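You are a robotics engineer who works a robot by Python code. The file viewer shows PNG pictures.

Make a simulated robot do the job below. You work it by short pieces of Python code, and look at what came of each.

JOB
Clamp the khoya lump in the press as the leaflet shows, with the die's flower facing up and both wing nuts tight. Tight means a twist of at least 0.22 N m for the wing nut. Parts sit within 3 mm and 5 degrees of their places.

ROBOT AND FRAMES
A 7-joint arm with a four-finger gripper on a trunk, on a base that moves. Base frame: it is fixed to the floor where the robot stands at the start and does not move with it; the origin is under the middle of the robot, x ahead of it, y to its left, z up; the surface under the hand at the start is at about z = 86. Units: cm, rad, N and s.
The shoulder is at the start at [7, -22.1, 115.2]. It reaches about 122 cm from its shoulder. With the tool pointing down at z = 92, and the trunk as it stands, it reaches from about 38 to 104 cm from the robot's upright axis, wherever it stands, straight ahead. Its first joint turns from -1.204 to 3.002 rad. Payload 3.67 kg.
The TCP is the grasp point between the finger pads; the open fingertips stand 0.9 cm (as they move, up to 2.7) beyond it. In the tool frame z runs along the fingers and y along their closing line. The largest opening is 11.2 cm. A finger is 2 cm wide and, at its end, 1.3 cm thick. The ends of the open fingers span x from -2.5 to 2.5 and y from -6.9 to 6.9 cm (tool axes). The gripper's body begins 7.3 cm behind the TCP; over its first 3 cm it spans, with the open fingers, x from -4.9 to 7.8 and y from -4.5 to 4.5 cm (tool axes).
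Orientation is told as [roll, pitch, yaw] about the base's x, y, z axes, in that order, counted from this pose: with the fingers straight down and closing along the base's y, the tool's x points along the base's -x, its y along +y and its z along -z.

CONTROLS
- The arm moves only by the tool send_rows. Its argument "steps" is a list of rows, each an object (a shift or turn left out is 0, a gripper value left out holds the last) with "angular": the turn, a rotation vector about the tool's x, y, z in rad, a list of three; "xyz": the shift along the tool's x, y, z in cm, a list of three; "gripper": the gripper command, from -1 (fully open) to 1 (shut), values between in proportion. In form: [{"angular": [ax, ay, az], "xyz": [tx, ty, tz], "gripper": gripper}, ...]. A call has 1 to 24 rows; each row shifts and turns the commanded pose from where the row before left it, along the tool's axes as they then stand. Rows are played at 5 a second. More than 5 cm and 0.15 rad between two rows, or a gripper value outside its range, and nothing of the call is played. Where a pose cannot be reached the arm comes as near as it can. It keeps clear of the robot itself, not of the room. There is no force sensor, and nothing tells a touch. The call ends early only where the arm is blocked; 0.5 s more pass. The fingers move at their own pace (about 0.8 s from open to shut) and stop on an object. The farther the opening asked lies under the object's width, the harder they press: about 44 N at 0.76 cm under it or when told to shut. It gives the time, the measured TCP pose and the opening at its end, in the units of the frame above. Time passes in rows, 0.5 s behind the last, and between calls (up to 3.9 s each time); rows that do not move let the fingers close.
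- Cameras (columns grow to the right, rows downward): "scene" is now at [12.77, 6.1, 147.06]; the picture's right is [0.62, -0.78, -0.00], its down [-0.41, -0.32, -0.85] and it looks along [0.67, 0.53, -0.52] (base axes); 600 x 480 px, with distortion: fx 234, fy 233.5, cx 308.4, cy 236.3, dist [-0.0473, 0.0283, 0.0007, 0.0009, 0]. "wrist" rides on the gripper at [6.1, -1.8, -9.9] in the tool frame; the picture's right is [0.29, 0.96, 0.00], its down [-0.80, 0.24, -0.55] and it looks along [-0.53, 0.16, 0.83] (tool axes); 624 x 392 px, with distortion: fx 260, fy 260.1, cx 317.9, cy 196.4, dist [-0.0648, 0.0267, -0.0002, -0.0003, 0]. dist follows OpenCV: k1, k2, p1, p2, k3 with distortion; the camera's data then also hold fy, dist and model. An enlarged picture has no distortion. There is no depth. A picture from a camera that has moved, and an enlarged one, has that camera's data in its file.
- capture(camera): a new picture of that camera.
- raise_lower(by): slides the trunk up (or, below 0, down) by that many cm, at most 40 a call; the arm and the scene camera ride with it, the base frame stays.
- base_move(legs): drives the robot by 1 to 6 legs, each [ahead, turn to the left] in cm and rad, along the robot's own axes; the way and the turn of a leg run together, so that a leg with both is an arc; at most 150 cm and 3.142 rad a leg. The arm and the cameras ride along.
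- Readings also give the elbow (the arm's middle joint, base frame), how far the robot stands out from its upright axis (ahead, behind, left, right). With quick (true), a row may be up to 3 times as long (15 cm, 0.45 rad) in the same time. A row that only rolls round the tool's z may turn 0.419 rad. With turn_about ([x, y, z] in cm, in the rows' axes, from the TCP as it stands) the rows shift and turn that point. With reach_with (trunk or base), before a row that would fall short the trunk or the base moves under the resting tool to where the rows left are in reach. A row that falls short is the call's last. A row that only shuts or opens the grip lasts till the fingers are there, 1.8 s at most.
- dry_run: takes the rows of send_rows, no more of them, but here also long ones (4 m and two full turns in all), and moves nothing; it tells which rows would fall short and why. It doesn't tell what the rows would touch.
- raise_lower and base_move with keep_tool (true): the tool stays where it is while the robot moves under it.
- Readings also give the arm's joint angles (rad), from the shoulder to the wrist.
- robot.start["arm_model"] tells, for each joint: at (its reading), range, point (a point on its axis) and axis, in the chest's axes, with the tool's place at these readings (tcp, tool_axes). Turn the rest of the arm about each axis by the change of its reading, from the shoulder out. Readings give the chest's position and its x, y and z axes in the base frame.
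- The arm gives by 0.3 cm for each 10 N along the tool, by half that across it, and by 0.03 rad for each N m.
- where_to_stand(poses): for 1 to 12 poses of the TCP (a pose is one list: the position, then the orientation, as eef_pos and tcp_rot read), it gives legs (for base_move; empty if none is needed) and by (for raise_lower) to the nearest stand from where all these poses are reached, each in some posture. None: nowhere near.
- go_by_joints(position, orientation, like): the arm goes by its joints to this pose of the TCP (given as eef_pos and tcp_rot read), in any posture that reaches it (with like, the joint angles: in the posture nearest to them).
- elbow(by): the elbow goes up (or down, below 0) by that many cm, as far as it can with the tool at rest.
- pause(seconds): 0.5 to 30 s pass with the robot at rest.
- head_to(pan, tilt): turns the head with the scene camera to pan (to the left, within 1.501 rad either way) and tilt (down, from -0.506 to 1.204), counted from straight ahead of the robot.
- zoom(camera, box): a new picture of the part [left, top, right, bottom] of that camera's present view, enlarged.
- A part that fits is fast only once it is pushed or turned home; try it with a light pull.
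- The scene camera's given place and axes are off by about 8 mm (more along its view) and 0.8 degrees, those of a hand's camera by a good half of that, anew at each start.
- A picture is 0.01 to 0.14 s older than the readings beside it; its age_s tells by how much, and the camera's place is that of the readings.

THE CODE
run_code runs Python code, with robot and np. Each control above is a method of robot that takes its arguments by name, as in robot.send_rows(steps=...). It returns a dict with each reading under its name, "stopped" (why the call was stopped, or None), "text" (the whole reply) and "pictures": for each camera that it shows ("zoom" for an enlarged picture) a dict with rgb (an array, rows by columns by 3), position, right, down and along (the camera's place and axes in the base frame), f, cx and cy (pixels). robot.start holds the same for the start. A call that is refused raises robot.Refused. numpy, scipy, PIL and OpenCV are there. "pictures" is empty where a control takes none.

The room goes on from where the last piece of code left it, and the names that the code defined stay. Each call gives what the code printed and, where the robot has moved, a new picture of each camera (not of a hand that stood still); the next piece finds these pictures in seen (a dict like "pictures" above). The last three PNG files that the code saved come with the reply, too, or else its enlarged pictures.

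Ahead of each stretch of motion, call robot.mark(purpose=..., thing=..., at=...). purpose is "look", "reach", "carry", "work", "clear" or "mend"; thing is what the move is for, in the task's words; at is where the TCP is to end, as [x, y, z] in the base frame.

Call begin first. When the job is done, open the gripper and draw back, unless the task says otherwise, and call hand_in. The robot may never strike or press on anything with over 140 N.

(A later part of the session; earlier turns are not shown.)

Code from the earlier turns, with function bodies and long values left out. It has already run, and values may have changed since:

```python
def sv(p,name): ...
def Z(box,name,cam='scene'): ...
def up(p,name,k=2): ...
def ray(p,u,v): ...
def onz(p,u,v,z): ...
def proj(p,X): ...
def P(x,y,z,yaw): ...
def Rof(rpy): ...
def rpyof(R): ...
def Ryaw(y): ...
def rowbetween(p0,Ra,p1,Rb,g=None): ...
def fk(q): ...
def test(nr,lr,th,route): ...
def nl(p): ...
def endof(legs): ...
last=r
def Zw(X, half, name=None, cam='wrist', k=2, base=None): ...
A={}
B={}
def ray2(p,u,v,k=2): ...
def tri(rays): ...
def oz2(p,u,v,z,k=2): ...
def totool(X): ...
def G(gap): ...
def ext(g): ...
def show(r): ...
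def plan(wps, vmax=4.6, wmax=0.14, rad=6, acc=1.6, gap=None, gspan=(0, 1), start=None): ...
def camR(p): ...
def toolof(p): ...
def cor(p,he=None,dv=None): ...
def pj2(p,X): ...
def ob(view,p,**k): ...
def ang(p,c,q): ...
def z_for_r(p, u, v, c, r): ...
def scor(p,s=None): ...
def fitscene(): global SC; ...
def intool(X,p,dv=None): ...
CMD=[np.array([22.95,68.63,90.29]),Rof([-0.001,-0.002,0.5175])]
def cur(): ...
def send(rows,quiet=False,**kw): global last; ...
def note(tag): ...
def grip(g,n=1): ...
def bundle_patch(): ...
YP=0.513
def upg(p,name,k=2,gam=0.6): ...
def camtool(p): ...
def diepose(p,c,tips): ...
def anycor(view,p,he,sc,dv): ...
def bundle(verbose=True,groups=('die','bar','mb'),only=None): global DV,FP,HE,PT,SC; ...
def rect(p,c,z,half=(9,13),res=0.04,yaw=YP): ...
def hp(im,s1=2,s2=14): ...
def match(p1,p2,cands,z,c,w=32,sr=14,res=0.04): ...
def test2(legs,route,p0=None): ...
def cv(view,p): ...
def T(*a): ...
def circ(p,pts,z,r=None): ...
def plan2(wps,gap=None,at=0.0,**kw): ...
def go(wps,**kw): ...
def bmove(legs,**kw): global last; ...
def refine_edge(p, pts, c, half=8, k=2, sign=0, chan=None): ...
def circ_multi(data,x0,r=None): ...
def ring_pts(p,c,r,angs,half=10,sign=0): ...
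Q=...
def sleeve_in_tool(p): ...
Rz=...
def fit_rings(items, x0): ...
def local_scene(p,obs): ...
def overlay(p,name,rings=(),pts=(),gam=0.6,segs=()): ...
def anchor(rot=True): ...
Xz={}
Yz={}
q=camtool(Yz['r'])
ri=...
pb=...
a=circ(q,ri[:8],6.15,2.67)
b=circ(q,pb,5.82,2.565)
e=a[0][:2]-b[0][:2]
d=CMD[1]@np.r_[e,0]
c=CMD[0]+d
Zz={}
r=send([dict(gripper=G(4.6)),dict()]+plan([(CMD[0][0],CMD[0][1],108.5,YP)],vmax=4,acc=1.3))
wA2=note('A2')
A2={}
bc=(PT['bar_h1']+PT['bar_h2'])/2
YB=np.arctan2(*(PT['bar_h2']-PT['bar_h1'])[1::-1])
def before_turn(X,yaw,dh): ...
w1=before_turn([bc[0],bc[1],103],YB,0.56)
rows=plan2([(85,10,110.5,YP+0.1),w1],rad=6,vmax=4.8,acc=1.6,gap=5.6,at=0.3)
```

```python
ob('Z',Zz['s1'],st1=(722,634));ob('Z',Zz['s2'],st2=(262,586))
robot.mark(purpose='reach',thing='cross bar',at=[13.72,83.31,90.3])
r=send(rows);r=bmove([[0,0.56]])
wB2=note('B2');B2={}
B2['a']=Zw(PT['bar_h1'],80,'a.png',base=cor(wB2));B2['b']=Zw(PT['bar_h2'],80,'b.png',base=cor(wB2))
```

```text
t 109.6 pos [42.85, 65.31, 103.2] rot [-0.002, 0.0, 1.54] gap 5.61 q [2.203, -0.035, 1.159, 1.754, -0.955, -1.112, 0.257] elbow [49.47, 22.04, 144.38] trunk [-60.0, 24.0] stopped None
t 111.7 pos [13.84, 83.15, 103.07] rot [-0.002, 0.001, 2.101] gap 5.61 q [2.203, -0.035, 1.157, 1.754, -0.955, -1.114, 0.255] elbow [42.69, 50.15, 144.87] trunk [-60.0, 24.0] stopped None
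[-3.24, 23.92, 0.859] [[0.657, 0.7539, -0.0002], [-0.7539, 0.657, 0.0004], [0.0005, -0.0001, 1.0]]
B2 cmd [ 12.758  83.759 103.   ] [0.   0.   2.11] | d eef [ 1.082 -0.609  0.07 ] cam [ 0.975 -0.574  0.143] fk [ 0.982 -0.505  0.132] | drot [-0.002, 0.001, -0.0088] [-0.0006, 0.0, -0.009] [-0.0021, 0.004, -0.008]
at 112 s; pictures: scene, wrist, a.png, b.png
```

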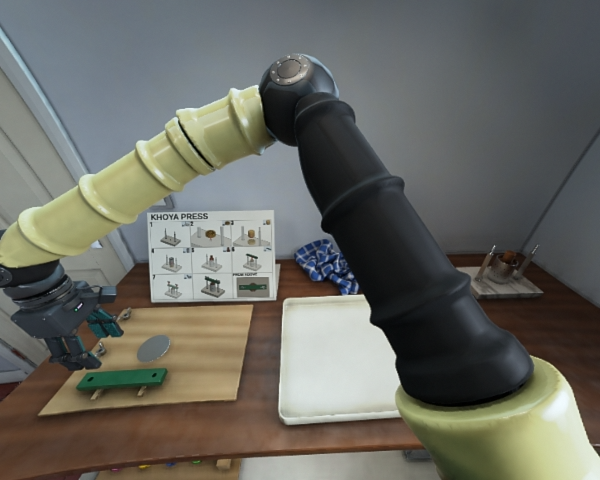

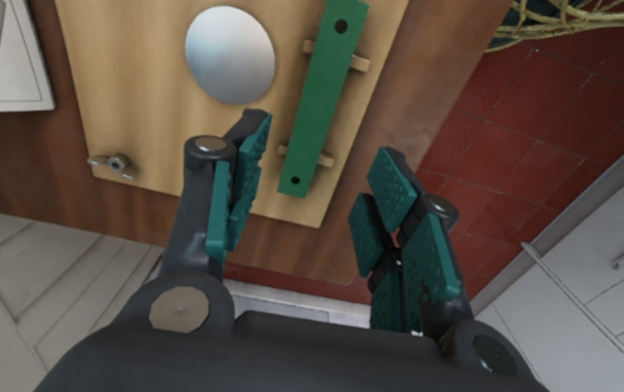

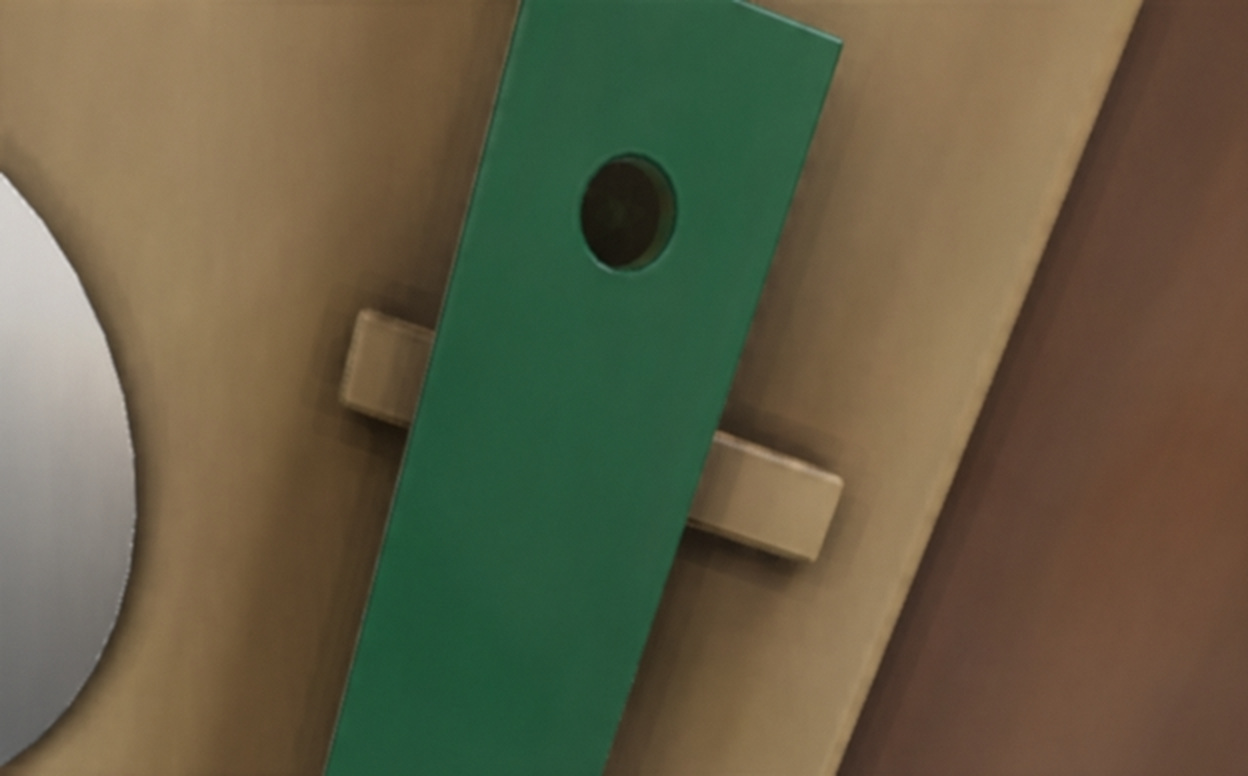

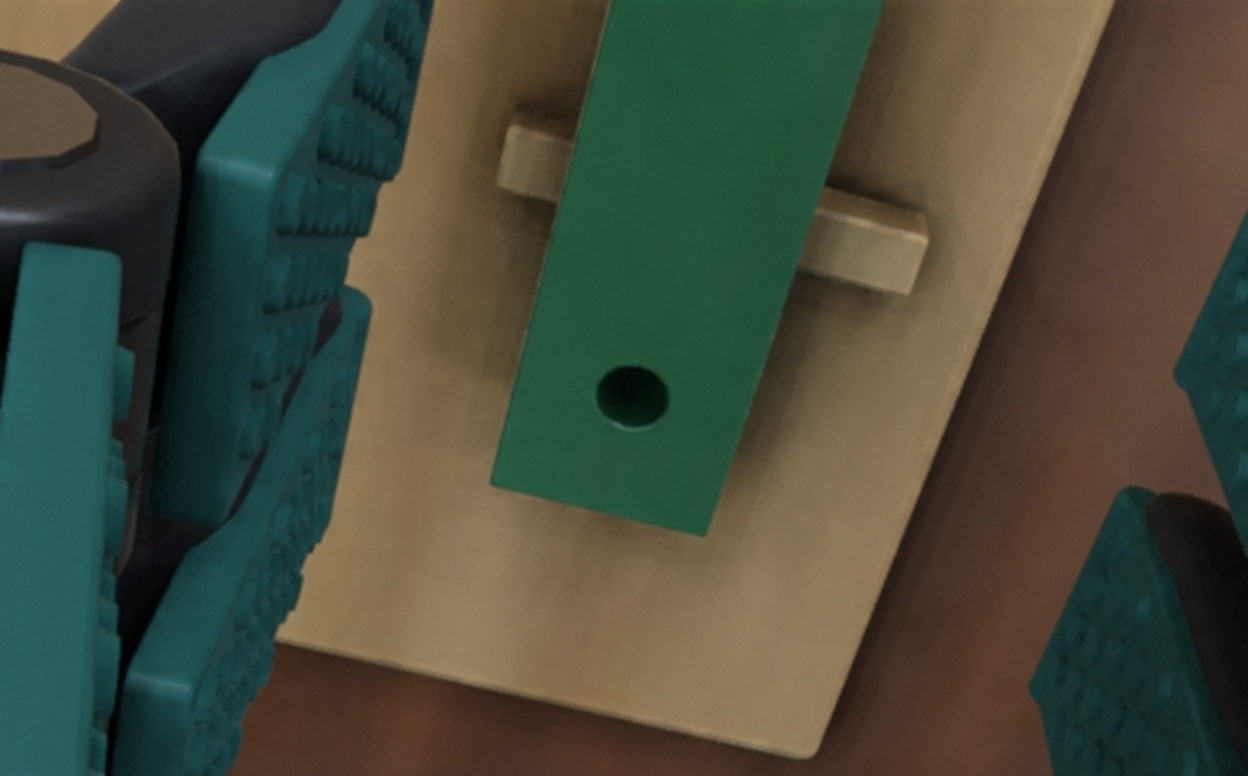

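```python
ob('B2',B2['a'],bar_h1=(629,211),bar_c1=(843,41));ob('B2',B2['b'],bar_h2=(632.5,397.5),bar_c4=(490,485),bar_c3=(707,537))
ob('Q',Q['n1'],n1=(477,381));ob('Q',Q['n2'],n2=(841,399));ob('A',A['rest'],n1=(718,661));ob('sB',B['l'],n1=(528,186))
B2['n1']=Z([70,135,170,198],'c.png','wrist');up(B2['n1'],'c.png')
bundle(only=('bar_h','n','pin','st','sh'))
anchor()
bc=(PT['bar_h1']+PT['bar_h2'])/2;YB=np.arctan2(*(PT['bar_h2']-PT['bar_h1'])[1::-1])
pt,Rt=toolof(wB2);pt=pt+DV['B2'][:3];tg=CMD[0]+(bc-pt)+[0,0,1.1];print(bc,YB,tg,DV['B2'])
r=go([(tg[0],tg[1],tg[2]+5,YB),(tg[0],tg[1],tg[2],YB)],vmax=3,acc=1.0,rad=2)
wC2=note('C2');C2={}
C2['a']=Zw(PT['bar_h1'],60,'a.png',base=cor(wC2));C2['b']=Zw(PT['bar_h2'],60,'b.png',base=cor(wC2))
```

```text
HE [0.4643, -0.0731, -0.0195, -0.0104, -0.0024, 0.0013] sd [0.0452, 0.0308, 0.0905, 0.0014, 0.0015, 0.0017] SC [ 0.831  0.315  0.161 -0.012 -0.009  0.002]
rms 0.4909093588952533 bad []
bar_h1 [17.328 77.04  89.394] [0.041 0.049 0.11 ]
bar_h2 [10.051 89.517 89.386] [0.052 0.059 0.111]
n1 [ 24.419 102.916  88.282] [0.061 0.162 0.169]
n2 [14.81  96.972 88.206] [0.056 0.083 0.127]
pin [94.944 -0.043 89.706] [0.052 0.049 0.124]
sh2 [ 98.504  -6.324 100.161] [0.059 0.049 0.107]
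st1 [ 91.383   6.272 103.581] [0.047 0.054 0.102]
st2 [ 98.509  -6.315 103.576] [0.057 0.048 0.102]
{'A': [-0.01, -0.0, 0.02], 'B2': [0.05, 0.01, -0.04], 'C': [-0.06, 0.02, -0.06], 'D': [0.02, -0.04, 0.02], 'F': [0.05, -0.09, -0.04], 'J': [0.04, 0.03, 0.04], 'M': [0.03, 0.09, -0.08], 'Q': [-0.04, 0.01, 0.05], 'R': [-0.05, 0.03, 0.16], 'X': [-0.0, -0.02, -0.05], 'Z': [-0.04, -0.01, 0.03], 'sB': [0.0, -0.01, -0.04], 'sF': [0.01, -0.0, 0.02], 'sM': [-0.01, 0.02, 0.02]}
[13.689 83.278 89.39 ] 2.0987822254782964 [13.674 83.283 90.501] [ 0.054  0.007 -0.039 -0.    -0.    -0.   ]
7 rows
t 113.5 pos [13.69, 83.36, 90.59] rot [-0.002, 0.003, 2.101] gap 5.61 q [2.1, -0.115, 1.026, 1.77, -1.065, -0.948, 0.318] elbow [41.37, 54.61, 139.49] trunk [-60.0, 24.0] stopped None
C2 cmd [13.674 83.283 90.501] [0.    0.    2.099] | d eef [0.016 0.077 0.089] cam [-0.041 -0.11   0.068] fk [-0.204 -0.07  -0.027] | drot [-0.002, 0.003, 0.0022] [-0.0013, 0.0022, 0.0012] [-0.0022, 0.0033, 0.0029]
at 113 s; pictures: scene, wrist, c.png, a.png, b.png
```

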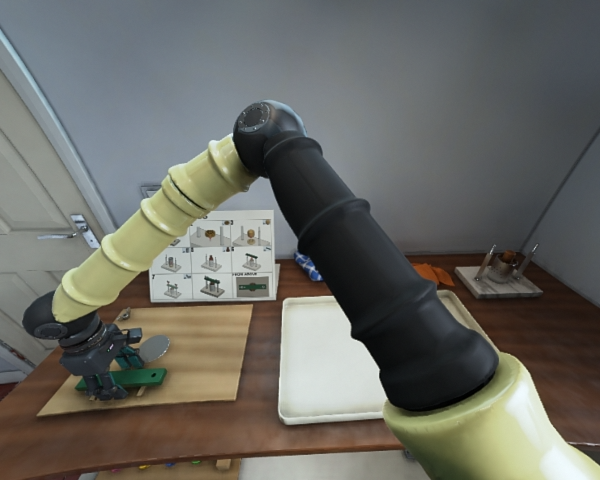

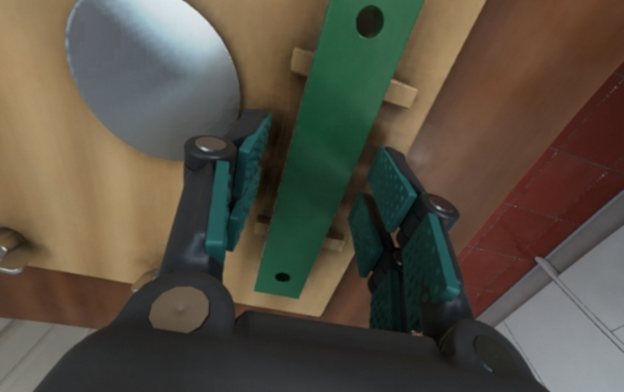

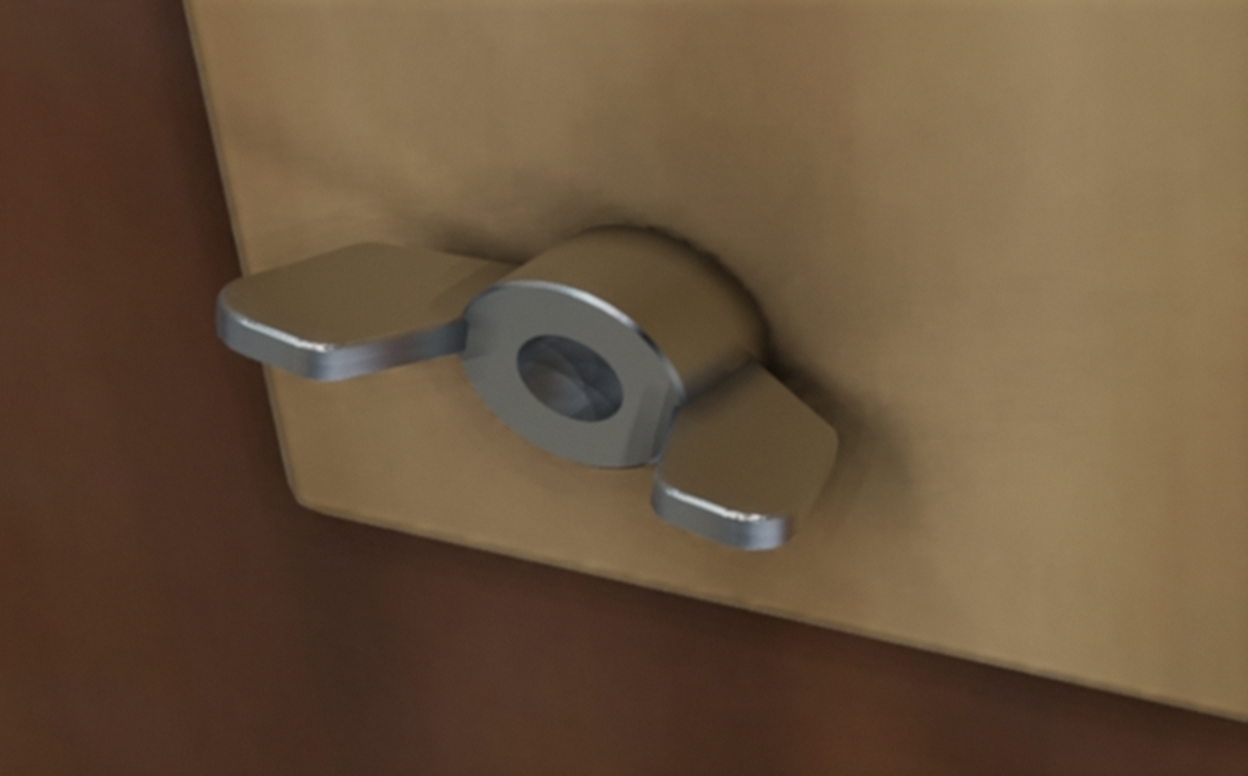

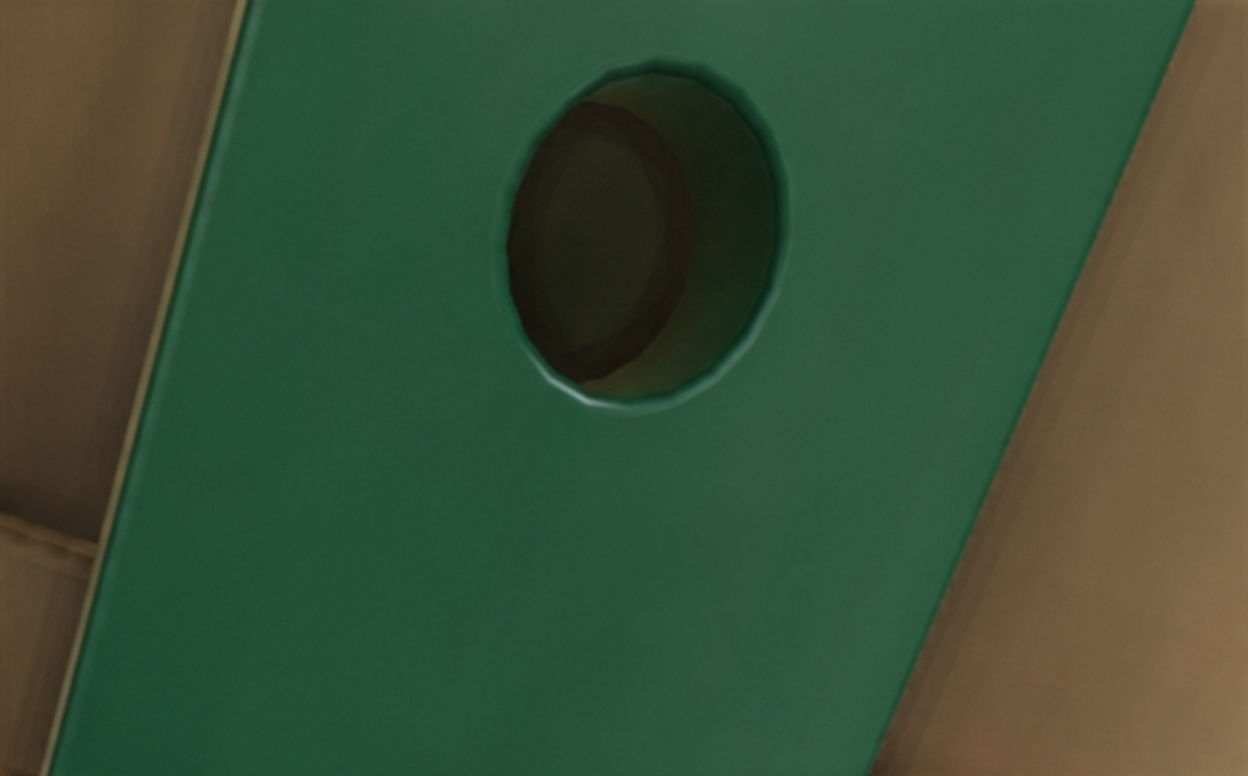

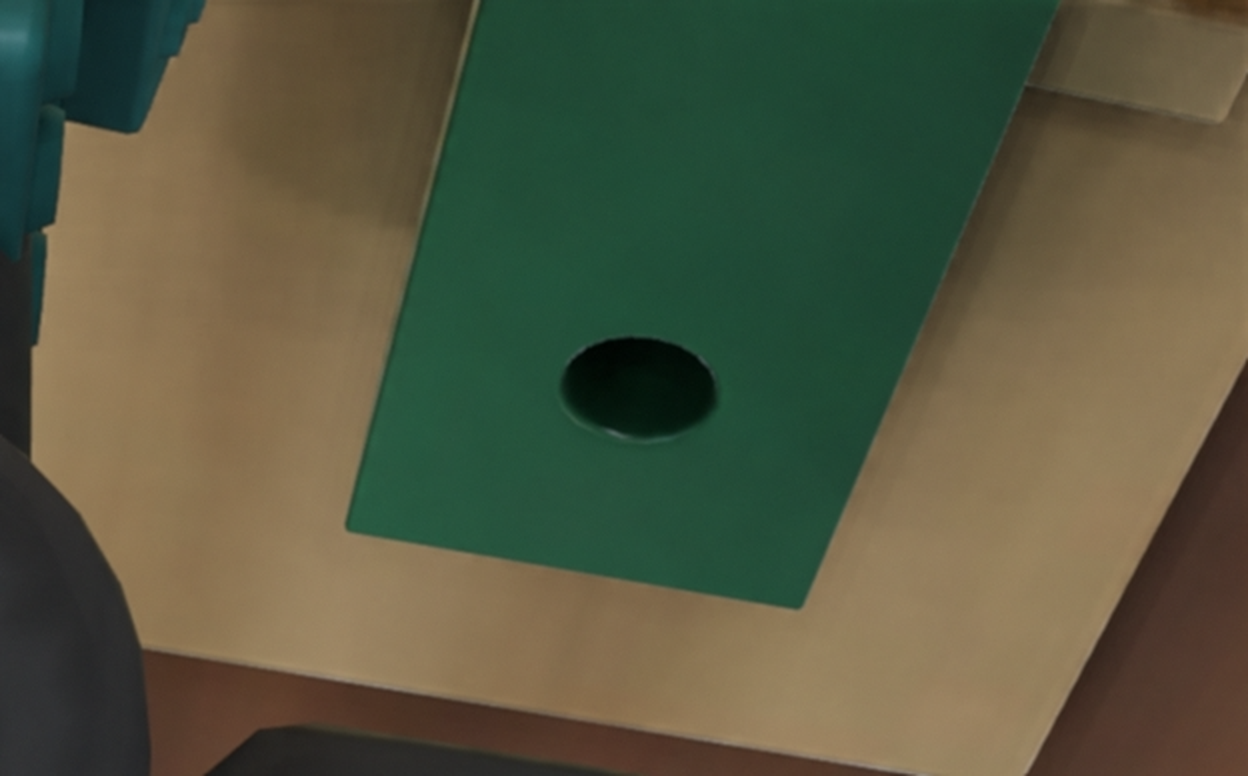

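```python
ob('B2',B2['n1'],n1=(570,378))
ob('C2',C2['a'],bar_h1=(642,237));ob('C2',C2['b'],bar_h2=(639,389),bar_c4=(345,530),bar_c3=(802,610))
for n in ('bar_h1','bar_h2'): print(intool(oz2(cor(C2['a' if n[-1]=='1' else 'b']),*((642,237) if n[-1]=='1' else (639,389)),89.39),wC2))
r=send([dict(gripper=G(2.2)),dict(),dict()])
robot.mark(purpose='carry',thing='cross bar',at=[94.95,-0.03,102.9])
r=go([(CMD[0][0],CMD[0][1],109.5,YB)],vmax=4,acc=0.8)
wD2=note('D2');D2={}
D2['a']=Z([310,0,430,75],'a.png','wrist');up(D2['a'],'a.png');D2['b']=Z([223,240,343,315],'b.png','wrist');up(D2['b'],'b.png')
print(last['finger_gap'])
```

```text
[ 7.228 -0.029  1.195]
[-7.335 -0.035  1.163]
t 114.6 pos [13.69, 83.36, 90.59] rot [-0.002, 0.003, 2.101] gap 3.21 q [2.101, -0.115, 1.026, 1.77, -1.065, -0.948, 0.318] elbow [41.37, 54.61, 139.49] trunk [-60.0, 24.0] stopped None
9 rows
t 116.9 pos [13.69, 83.42, 109.55] rot [0.0, 0.003, 2.101] gap 3.21 q [2.253, -0.01, 1.216, 1.716, -0.892, -1.203, 0.218] elbow [42.36, 48.38, 147.06] trunk [-60.0, 24.0] stopped None
D2 cmd [ 13.674  83.283 109.5  ] [0.    0.    2.099] | d eef [0.016 0.137 0.05 ] cam [0.062 0.18  0.033] fk [-0.073  0.016 -0.17 ] | drot [0.0, 0.003, 0.0022] [0.0005, 0.0021, 0.0015] [0.0001, 0.0051, 0.0018]
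3.21
at 117 s; pictures: scene, wrist, a.png, b.png
```

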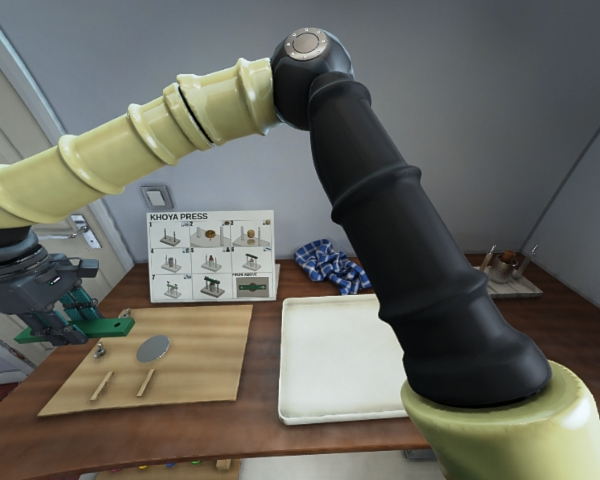

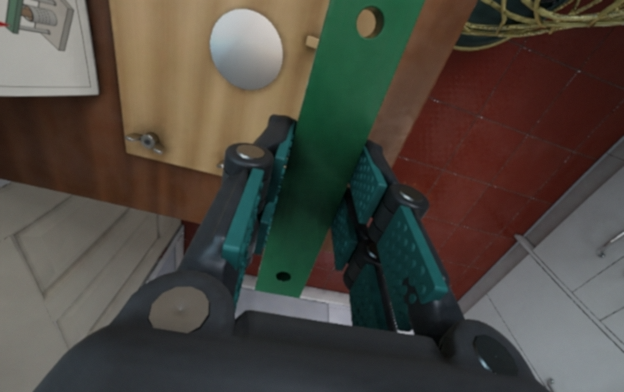

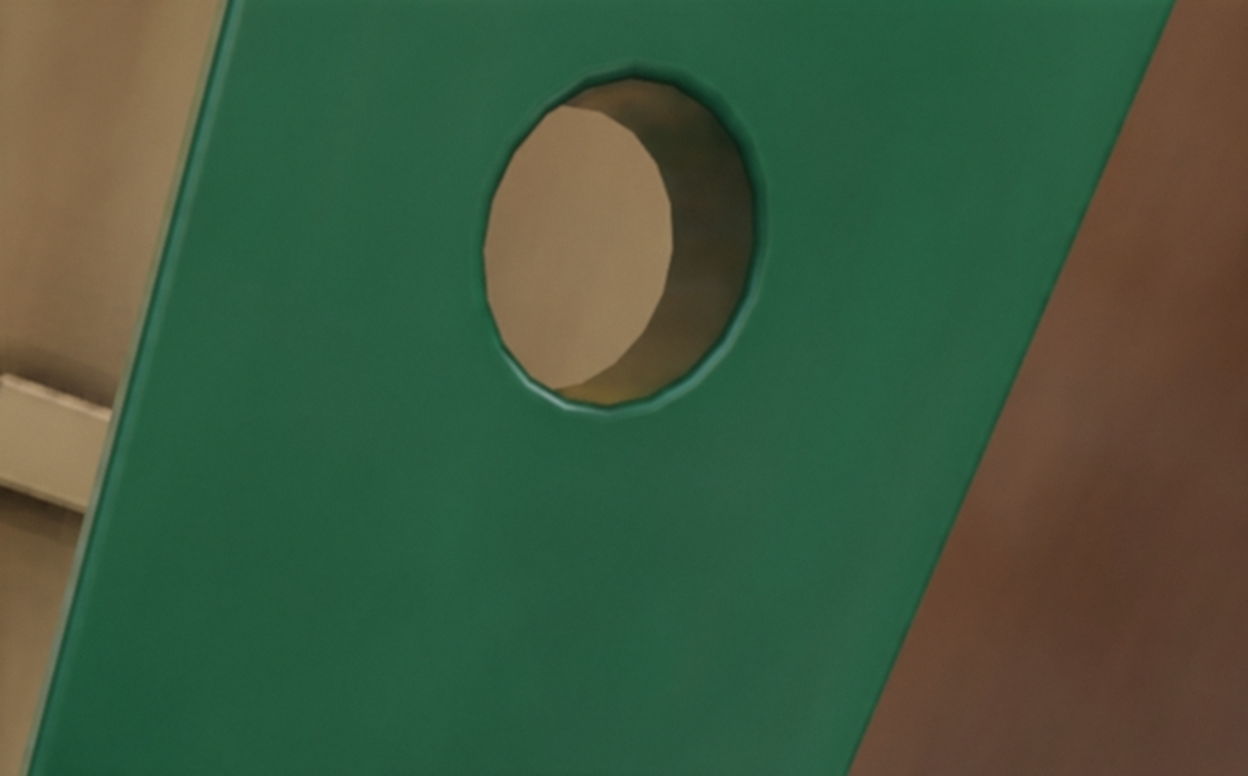

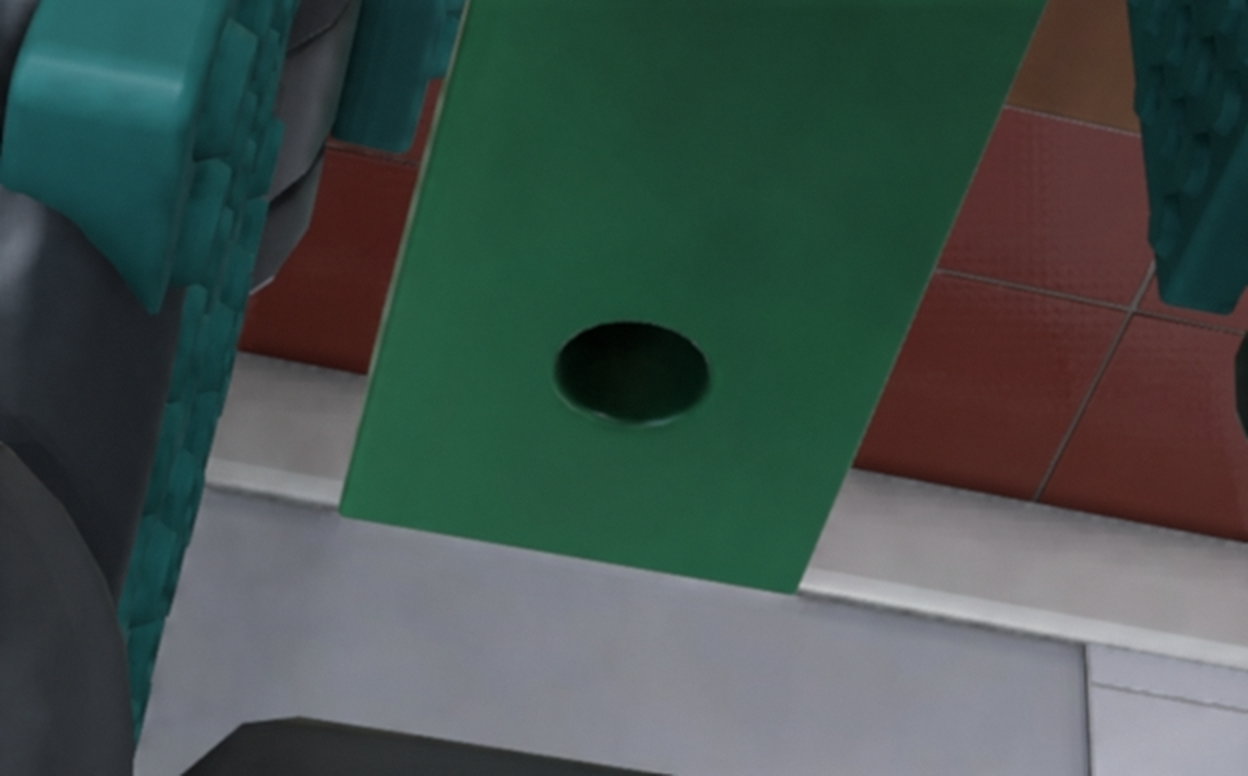

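```python
def bar_in_tool(pa,ua,pb,ub,L=None):
    L=L or np.linalg.norm(PT['bar_h1']-PT['bar_h2'])
    f=lambda z:np.linalg.norm(oz2(camtool(pa),*ua,z)-oz2(camtool(pb),*ub,z))-L
    from scipy.optimize import brentq
    z=brentq(f,0,3);return oz2(camtool(pa),*ua,z),oz2(camtool(pb),*ub,z)
ha,hb=bar_in_tool(D2['a'],(618,242),D2['b'],(632.5,373));print(ha,hb)
r=bmove([[0,-0.56]]);w=note('E2');anchor()
YS=np.arctan2(*(PT['st1']-PT['st2'])[1::-1]);dy=np.arctan2(ha[1]-hb[1],ha[0]-hb[0]);print(YS,dy)
mid=(PT['st1']+PT['st2'])/2
yawT=YS+dy
tg=mid-Ryaw(yawT)@np.r_[(ha+hb)[:2]/2,0]
rows=plan2([(tg[0],tg[1],110.5,yawT),(tg[0],tg[1],107.3,yawT)],rad=3,vmax=4.6,acc=1.1)
t=robot.dry_run(steps=rows)['text'];print(len(rows),t)
if t.startswith('every'):
    r=send(rows);print(r['chest axes']);wF2=note('F2');F2={}
    F2['a']=Z([310,0,430,75],'a.png','wrist');upg(F2['a'],'a.png')
    F2['b']=Z([223,240,343,315],'b.png','wrist')
    F2['sc']=Zw(mid+[0,0,1],25,None,cam='scene');upg(F2['sc'],'c.png')
    F2['w']=Z([130,0,520,245],'b.png','wrist');upg(F2['w'],'b.png')
```

```text
[ 7.221 -0.016  1.149] [-7.222 -0.005  1.149]
t 119.1 pos [43.04, 65.2, 109.5] rot [0.0, 0.003, 1.54] gap 3.21 q [2.253, -0.009, 1.215, 1.717, -0.892, -1.199, 0.215] elbow [48.53, 20.3, 147.04] trunk [-60.0, 24.0] stopped None
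[-3.24, 23.49, 0.295] [[0.958, 0.2868, -0.0003], [-0.2868, 0.958, 0.0002], [0.0003, -0.0001, 1.0]]
E2 cmd [ 42.788  64.617 109.5  ] [0.    0.    1.535] | d eef [0.252 0.583 0.   ] cam [0.13  0.611 0.029] fk [ 0.01   0.702 -0.191] | drot [0.0, 0.003, 0.0052] [0.0026, 0.0001, 0.0049] [0.0011, 0.0018, 0.0063]
2.0859842341899544 -0.0007765682893005999
22 every row is in reach
t 124.3 pos [95.0, 0.09, 107.38] rot [0.004, 0.0, 2.08] gap 3.21 q [2.086, 0.86, 0.974, 1.225, -1.199, -1.511, -1.536] elbow [52.22, -21.59, 131.36] trunk [-60.0, 24.0] stopped None
[[0.9578, 0.2875, -0.0005], [-0.2875, 0.9578, 0.0009], [0.0008, -0.0007, 1.0]]
F2 cmd [ 94.937  -0.027 107.3  ] [0.    0.    2.085] | d eef [0.063 0.117 0.08 ] cam [0.133 0.047 0.114] fk [0.123 0.071 0.122] | drot [0.004, 0.0, -0.0052] [0.0016, -0.0011, -0.0052] [0.0011, 0.0002, -0.0034]
at 124 s; pictures: scene, wrist, a.png, c.png, b.png
```

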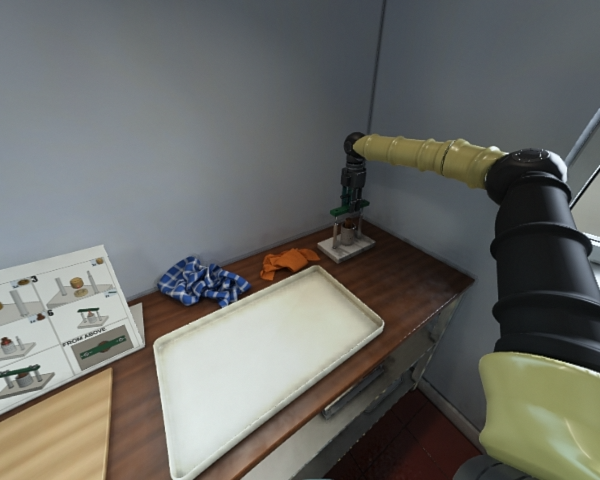

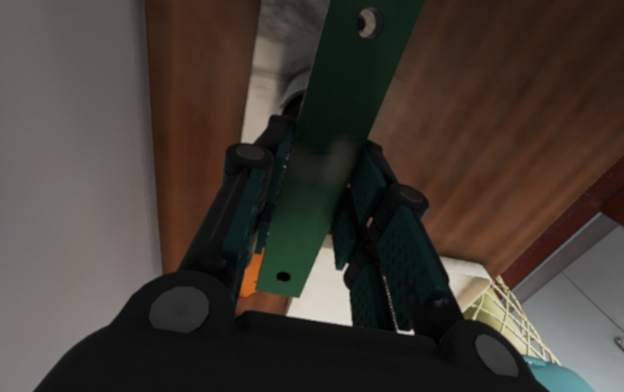

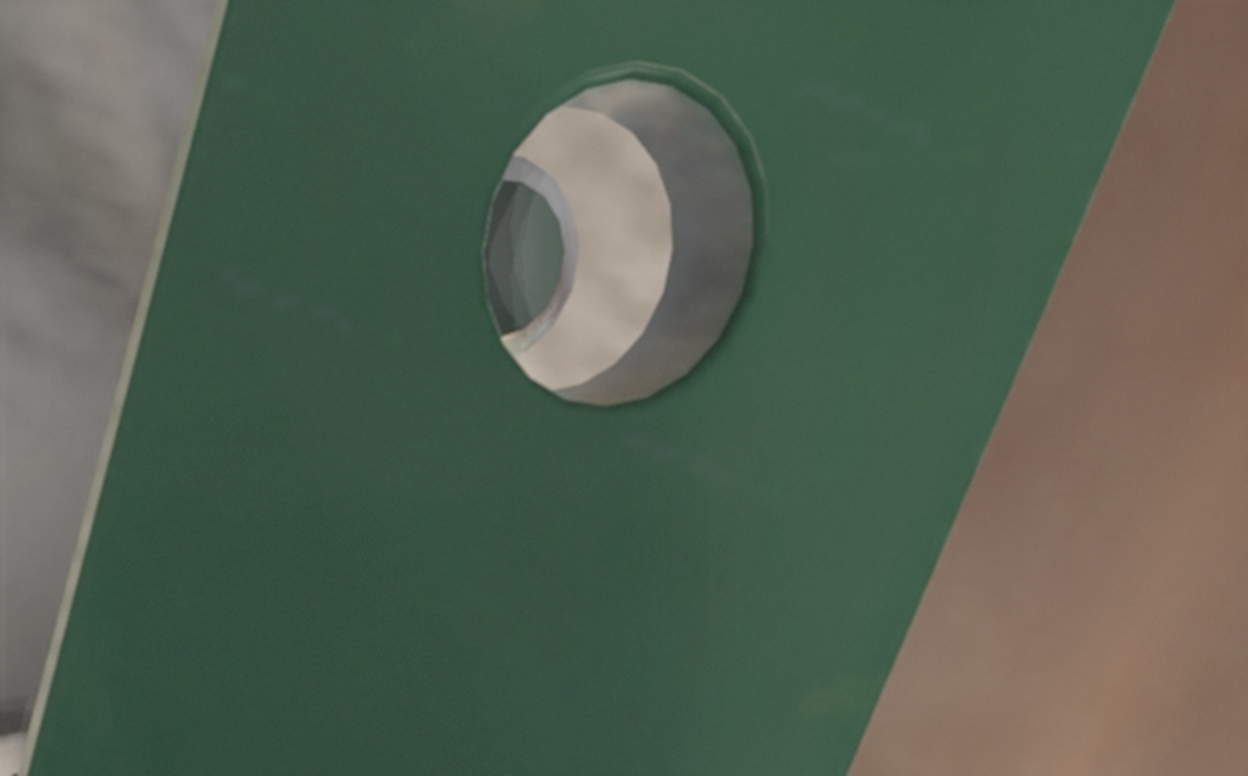

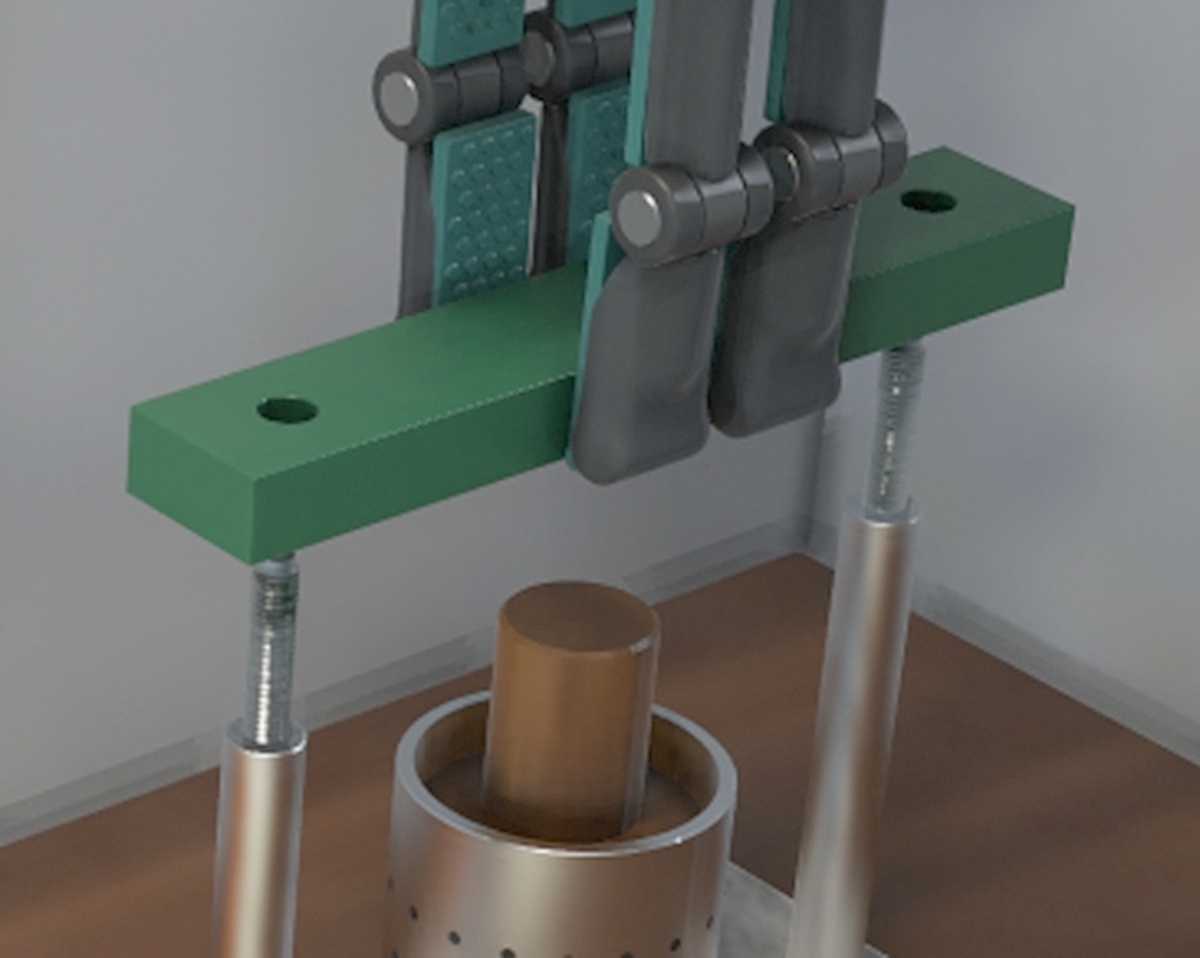

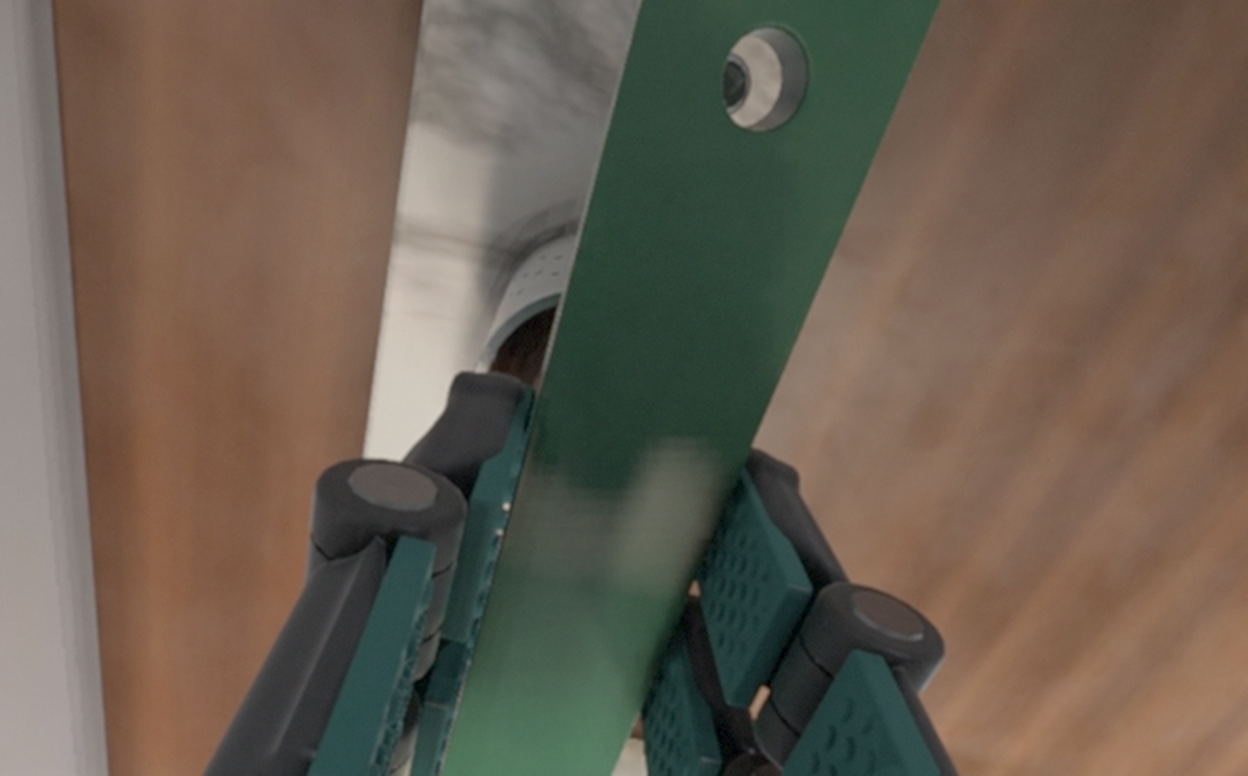

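```python
print('tip r',circ(cor(Xz['s2']),[(232,545),(250,505),(300,493),(360,510),(405,555),(416,605),(395,645),(345,657),(285,638),(245,595)],103.58),'stud r',circ(cor(Xz['s2']),[(238,480),(280,449),(330,445),(400,467),(450,520),(470,580),(455,635),(405,660)],103.4))
q=camtool(F2['a']);zt=107.4-103.58
a=circ(q,[(510,181),(525,182),(550,200),(564,250),(555,290),(535,318),(503,335)],zt,0.3);b=circ(q,[(517,156),(545,172),(570,205),(579,250),(567,295),(545,330),(520,351)],zt+0.17,0.4);print(a,b)
hb_=circ(q,[(570,107),(605,115),(640,140),(665,190),(672,245),(660,300),(630,352),(590,380)],1.149+1.48);print('hole bottom',hb_,'top',oz2(q,618,242,1.149))
q=camtool(F2['w']);e=refine_edge(F2['w'],[(422,10),(409,110),(396,210),(383,310),(369,420)],(3000,400),half=8)
E_=np.array([oz2(q,u,v,18.95) for u,v in e]);pf=np.polyfit(E_[:,0],E_[:,1],1);print(E_,pf)
print('marble dir',np.arctan2(*(PT['mb_c1']-PT['mb_c2'])[1::-1]),YS)
# scene check along the view's cross direction
qs=local_scene(F2['sc'],[(np.r_[PT['st1'][:2],100.16],(268,735)),(np.r_[PT['st2'][:2],100.16],(883,507))])
pt,Rt=toolof(wF2)
for h,(u,v) in ((hb,(288,409)),(ha,(929,200))): print(pj2(qs,pt+Rt@h),(u,v),pt+Rt@h)
print(PT['st1'],PT['st2'])
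```

```text
tip r (array([98.542, -6.29 ,  0.305]), np.float64(0.004661457402309436)) stud r (array([98.527, -6.29 ,  0.402]), np.float64(0.005502280709022226))
(array([ 7.169, -0.065,  2.   ]), np.float64(0.005228829052688559)) (array([ 7.165, -0.078,  2.   ]), np.float64(0.005722838195702691))
hole bottom (array([ 7.198, -0.006,  0.49 ]), np.float64(0.003140279960328094)) top [ 7.221 -0.016  1.149]
[[ 6.995 -7.127 18.95 ]
 [ 4.479 -7.092 18.95 ]
 [ 1.647 -7.07  18.95 ]
 [-1.56  -7.033 18.95 ]
 [-5.634 -7.032 18.95 ]] [-0.008 -7.062]
marble dir 2.084932595480738 2.0859842341899544
scene shift [ 2.517 -2.061] [-3.1  1.   3.1 -1. ]
[[280.589 402.715]] (288, 409) [ 91.551   6.328 106.273]
[[923.375 191.128]] (929, 200) [ 98.602  -6.277 106.257]
[ 91.383   6.272 103.581] [ 98.509  -6.315 103.576]
at 124 s; pictures: none, as the robot has not moved
```

```python
d=CMD[1]@np.array([-0.035,-0.02,0]);c=CMD[0]+d;yawT=cur()[1][2]+0.006
r=go([(c[0],c[1],c[2]-0.5,yawT),(c[0],c[1],c[2]-1.9,yawT)],vmax=0.5,acc=0.3,rad=0.2)
wG2=note('G2');G2={}
G2['a']=Z([310,0,430,75],'a.png','wrist');upg(G2['a'],'a.png')
G2['b']=Z([223,240,343,315],'b.png','wrist');upg(G2['b'],'b.png')
G2['sc']=Zw(mid+[0,0,1],25,None,cam='scene');upg(G2['sc'],'c.png')
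```

```text
5 rows
t 125.6 pos [94.95, 0.07, 105.46] rot [0.004, -0.002, 2.088] gap 3.21 q [2.072, 0.864, 0.963, 1.239, -1.201, -1.487, -1.538] elbow [52.56, -21.92, 130.58] trunk [-60.0, 24.0] stopped None
G2 cmd [ 94.937   0.013 105.4  ] [0.    0.    2.091] | d eef [0.013 0.057 0.06 ] cam [-0.049 -0.039  0.143] fk [-0.012  0.091  0.109] | drot [0.004, -0.002, -0.0032] [0.0038, -0.0019, -0.0023] [0.0049, -0.0003, -0.0012]
at 126 s; pictures: scene, wrist, a.png, b.png, c.png
```

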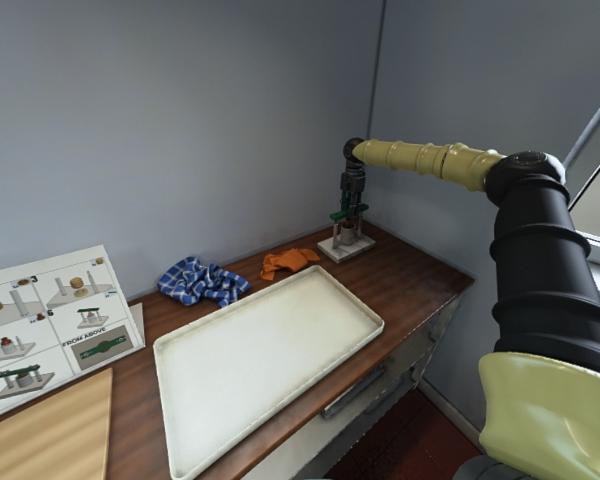

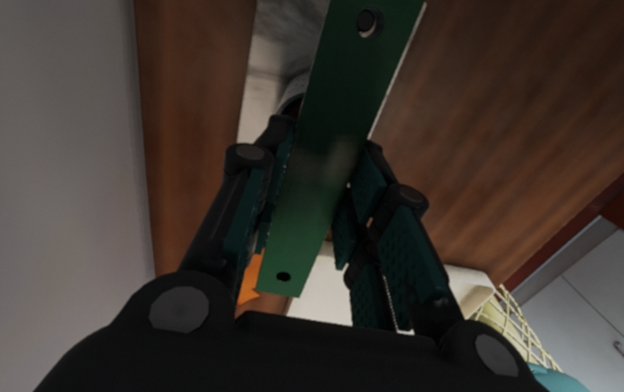

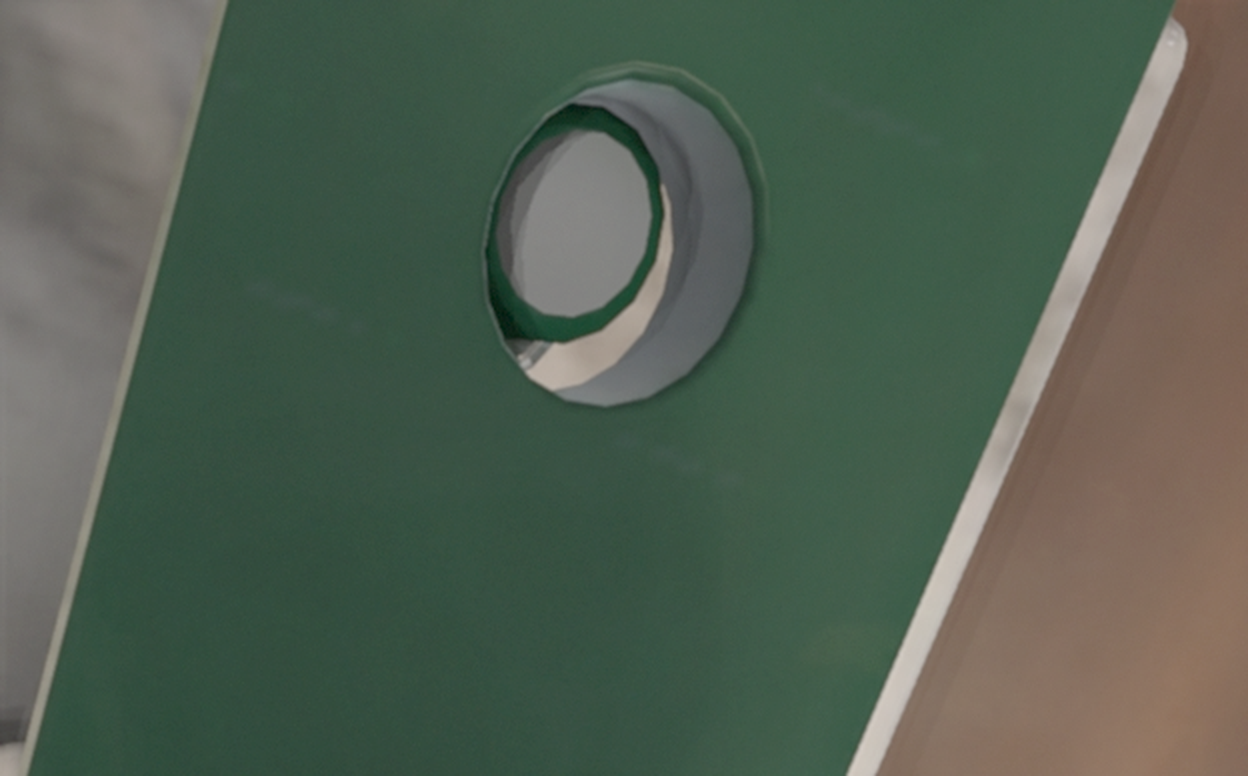

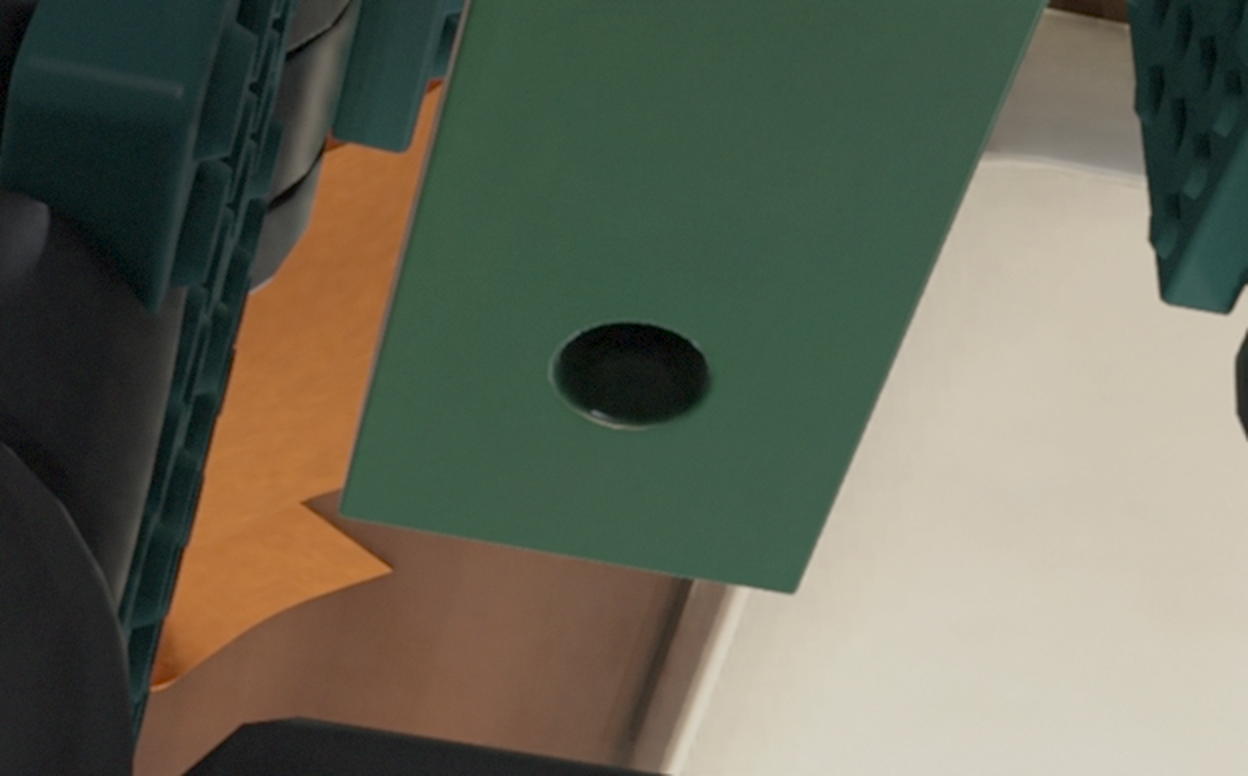

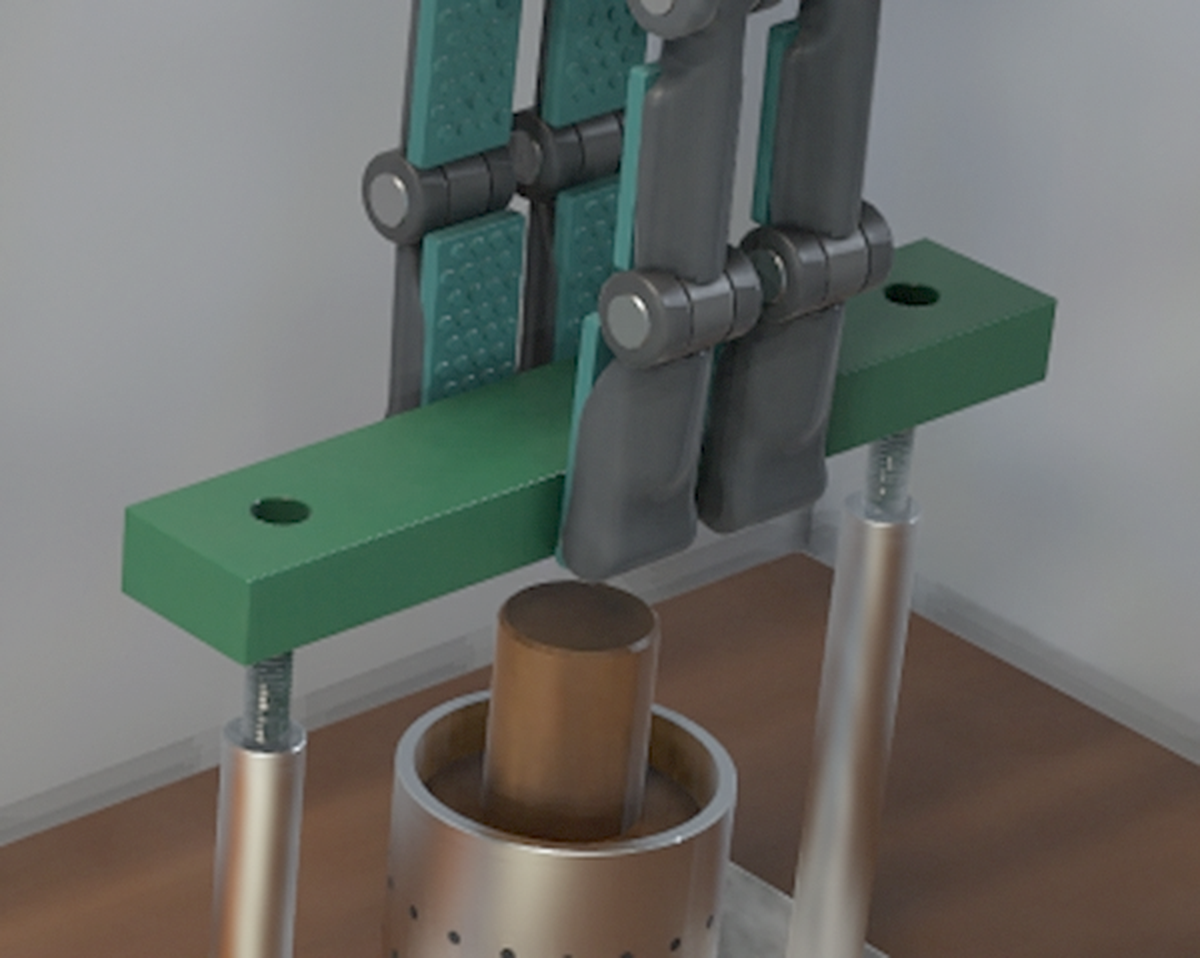

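```python
d=CMD[1]@np.array([0.04,-0.01,0]);c=CMD[0]+d
r=go([(c[0],c[1],c[2]-0.5,yawT),(c[0],c[1],c[2]-2.85,yawT)],vmax=0.7,acc=0.25,rad=0.2)
wH2=note('H2');H2={}
H2['a']=Z([310,0,430,75],'a.png','wrist');upg(H2['a'],'a.png')
H2['sc']=Zw(mid+[0,0,-2],25,None,cam='scene');upg(H2['sc'],'c.png')
```

```text
6 rows
t 127.0 pos [94.94, 0.05, 102.99] rot [0.002, 0.0, 2.09] gap 3.21 q [2.037, 0.873, 0.974, 1.251, -1.22, -1.456, -1.531] elbow [52.43, -22.5, 129.54] trunk [-60.0, 24.0] stopped None
H2 cmd [ 94.966  -0.016 102.55 ] [0.    0.    2.091] | d eef [-0.026  0.066  0.44 ] cam [-0.066 -0.045  0.542] fk [-0.051  0.248  0.535] | drot [0.002, 0.0, -0.0012] [0.0025, 0.0012, 0.001] [0.0008, 0.0008, 0.0002]
at 127 s; pictures: scene, wrist, a.png, c.png
```

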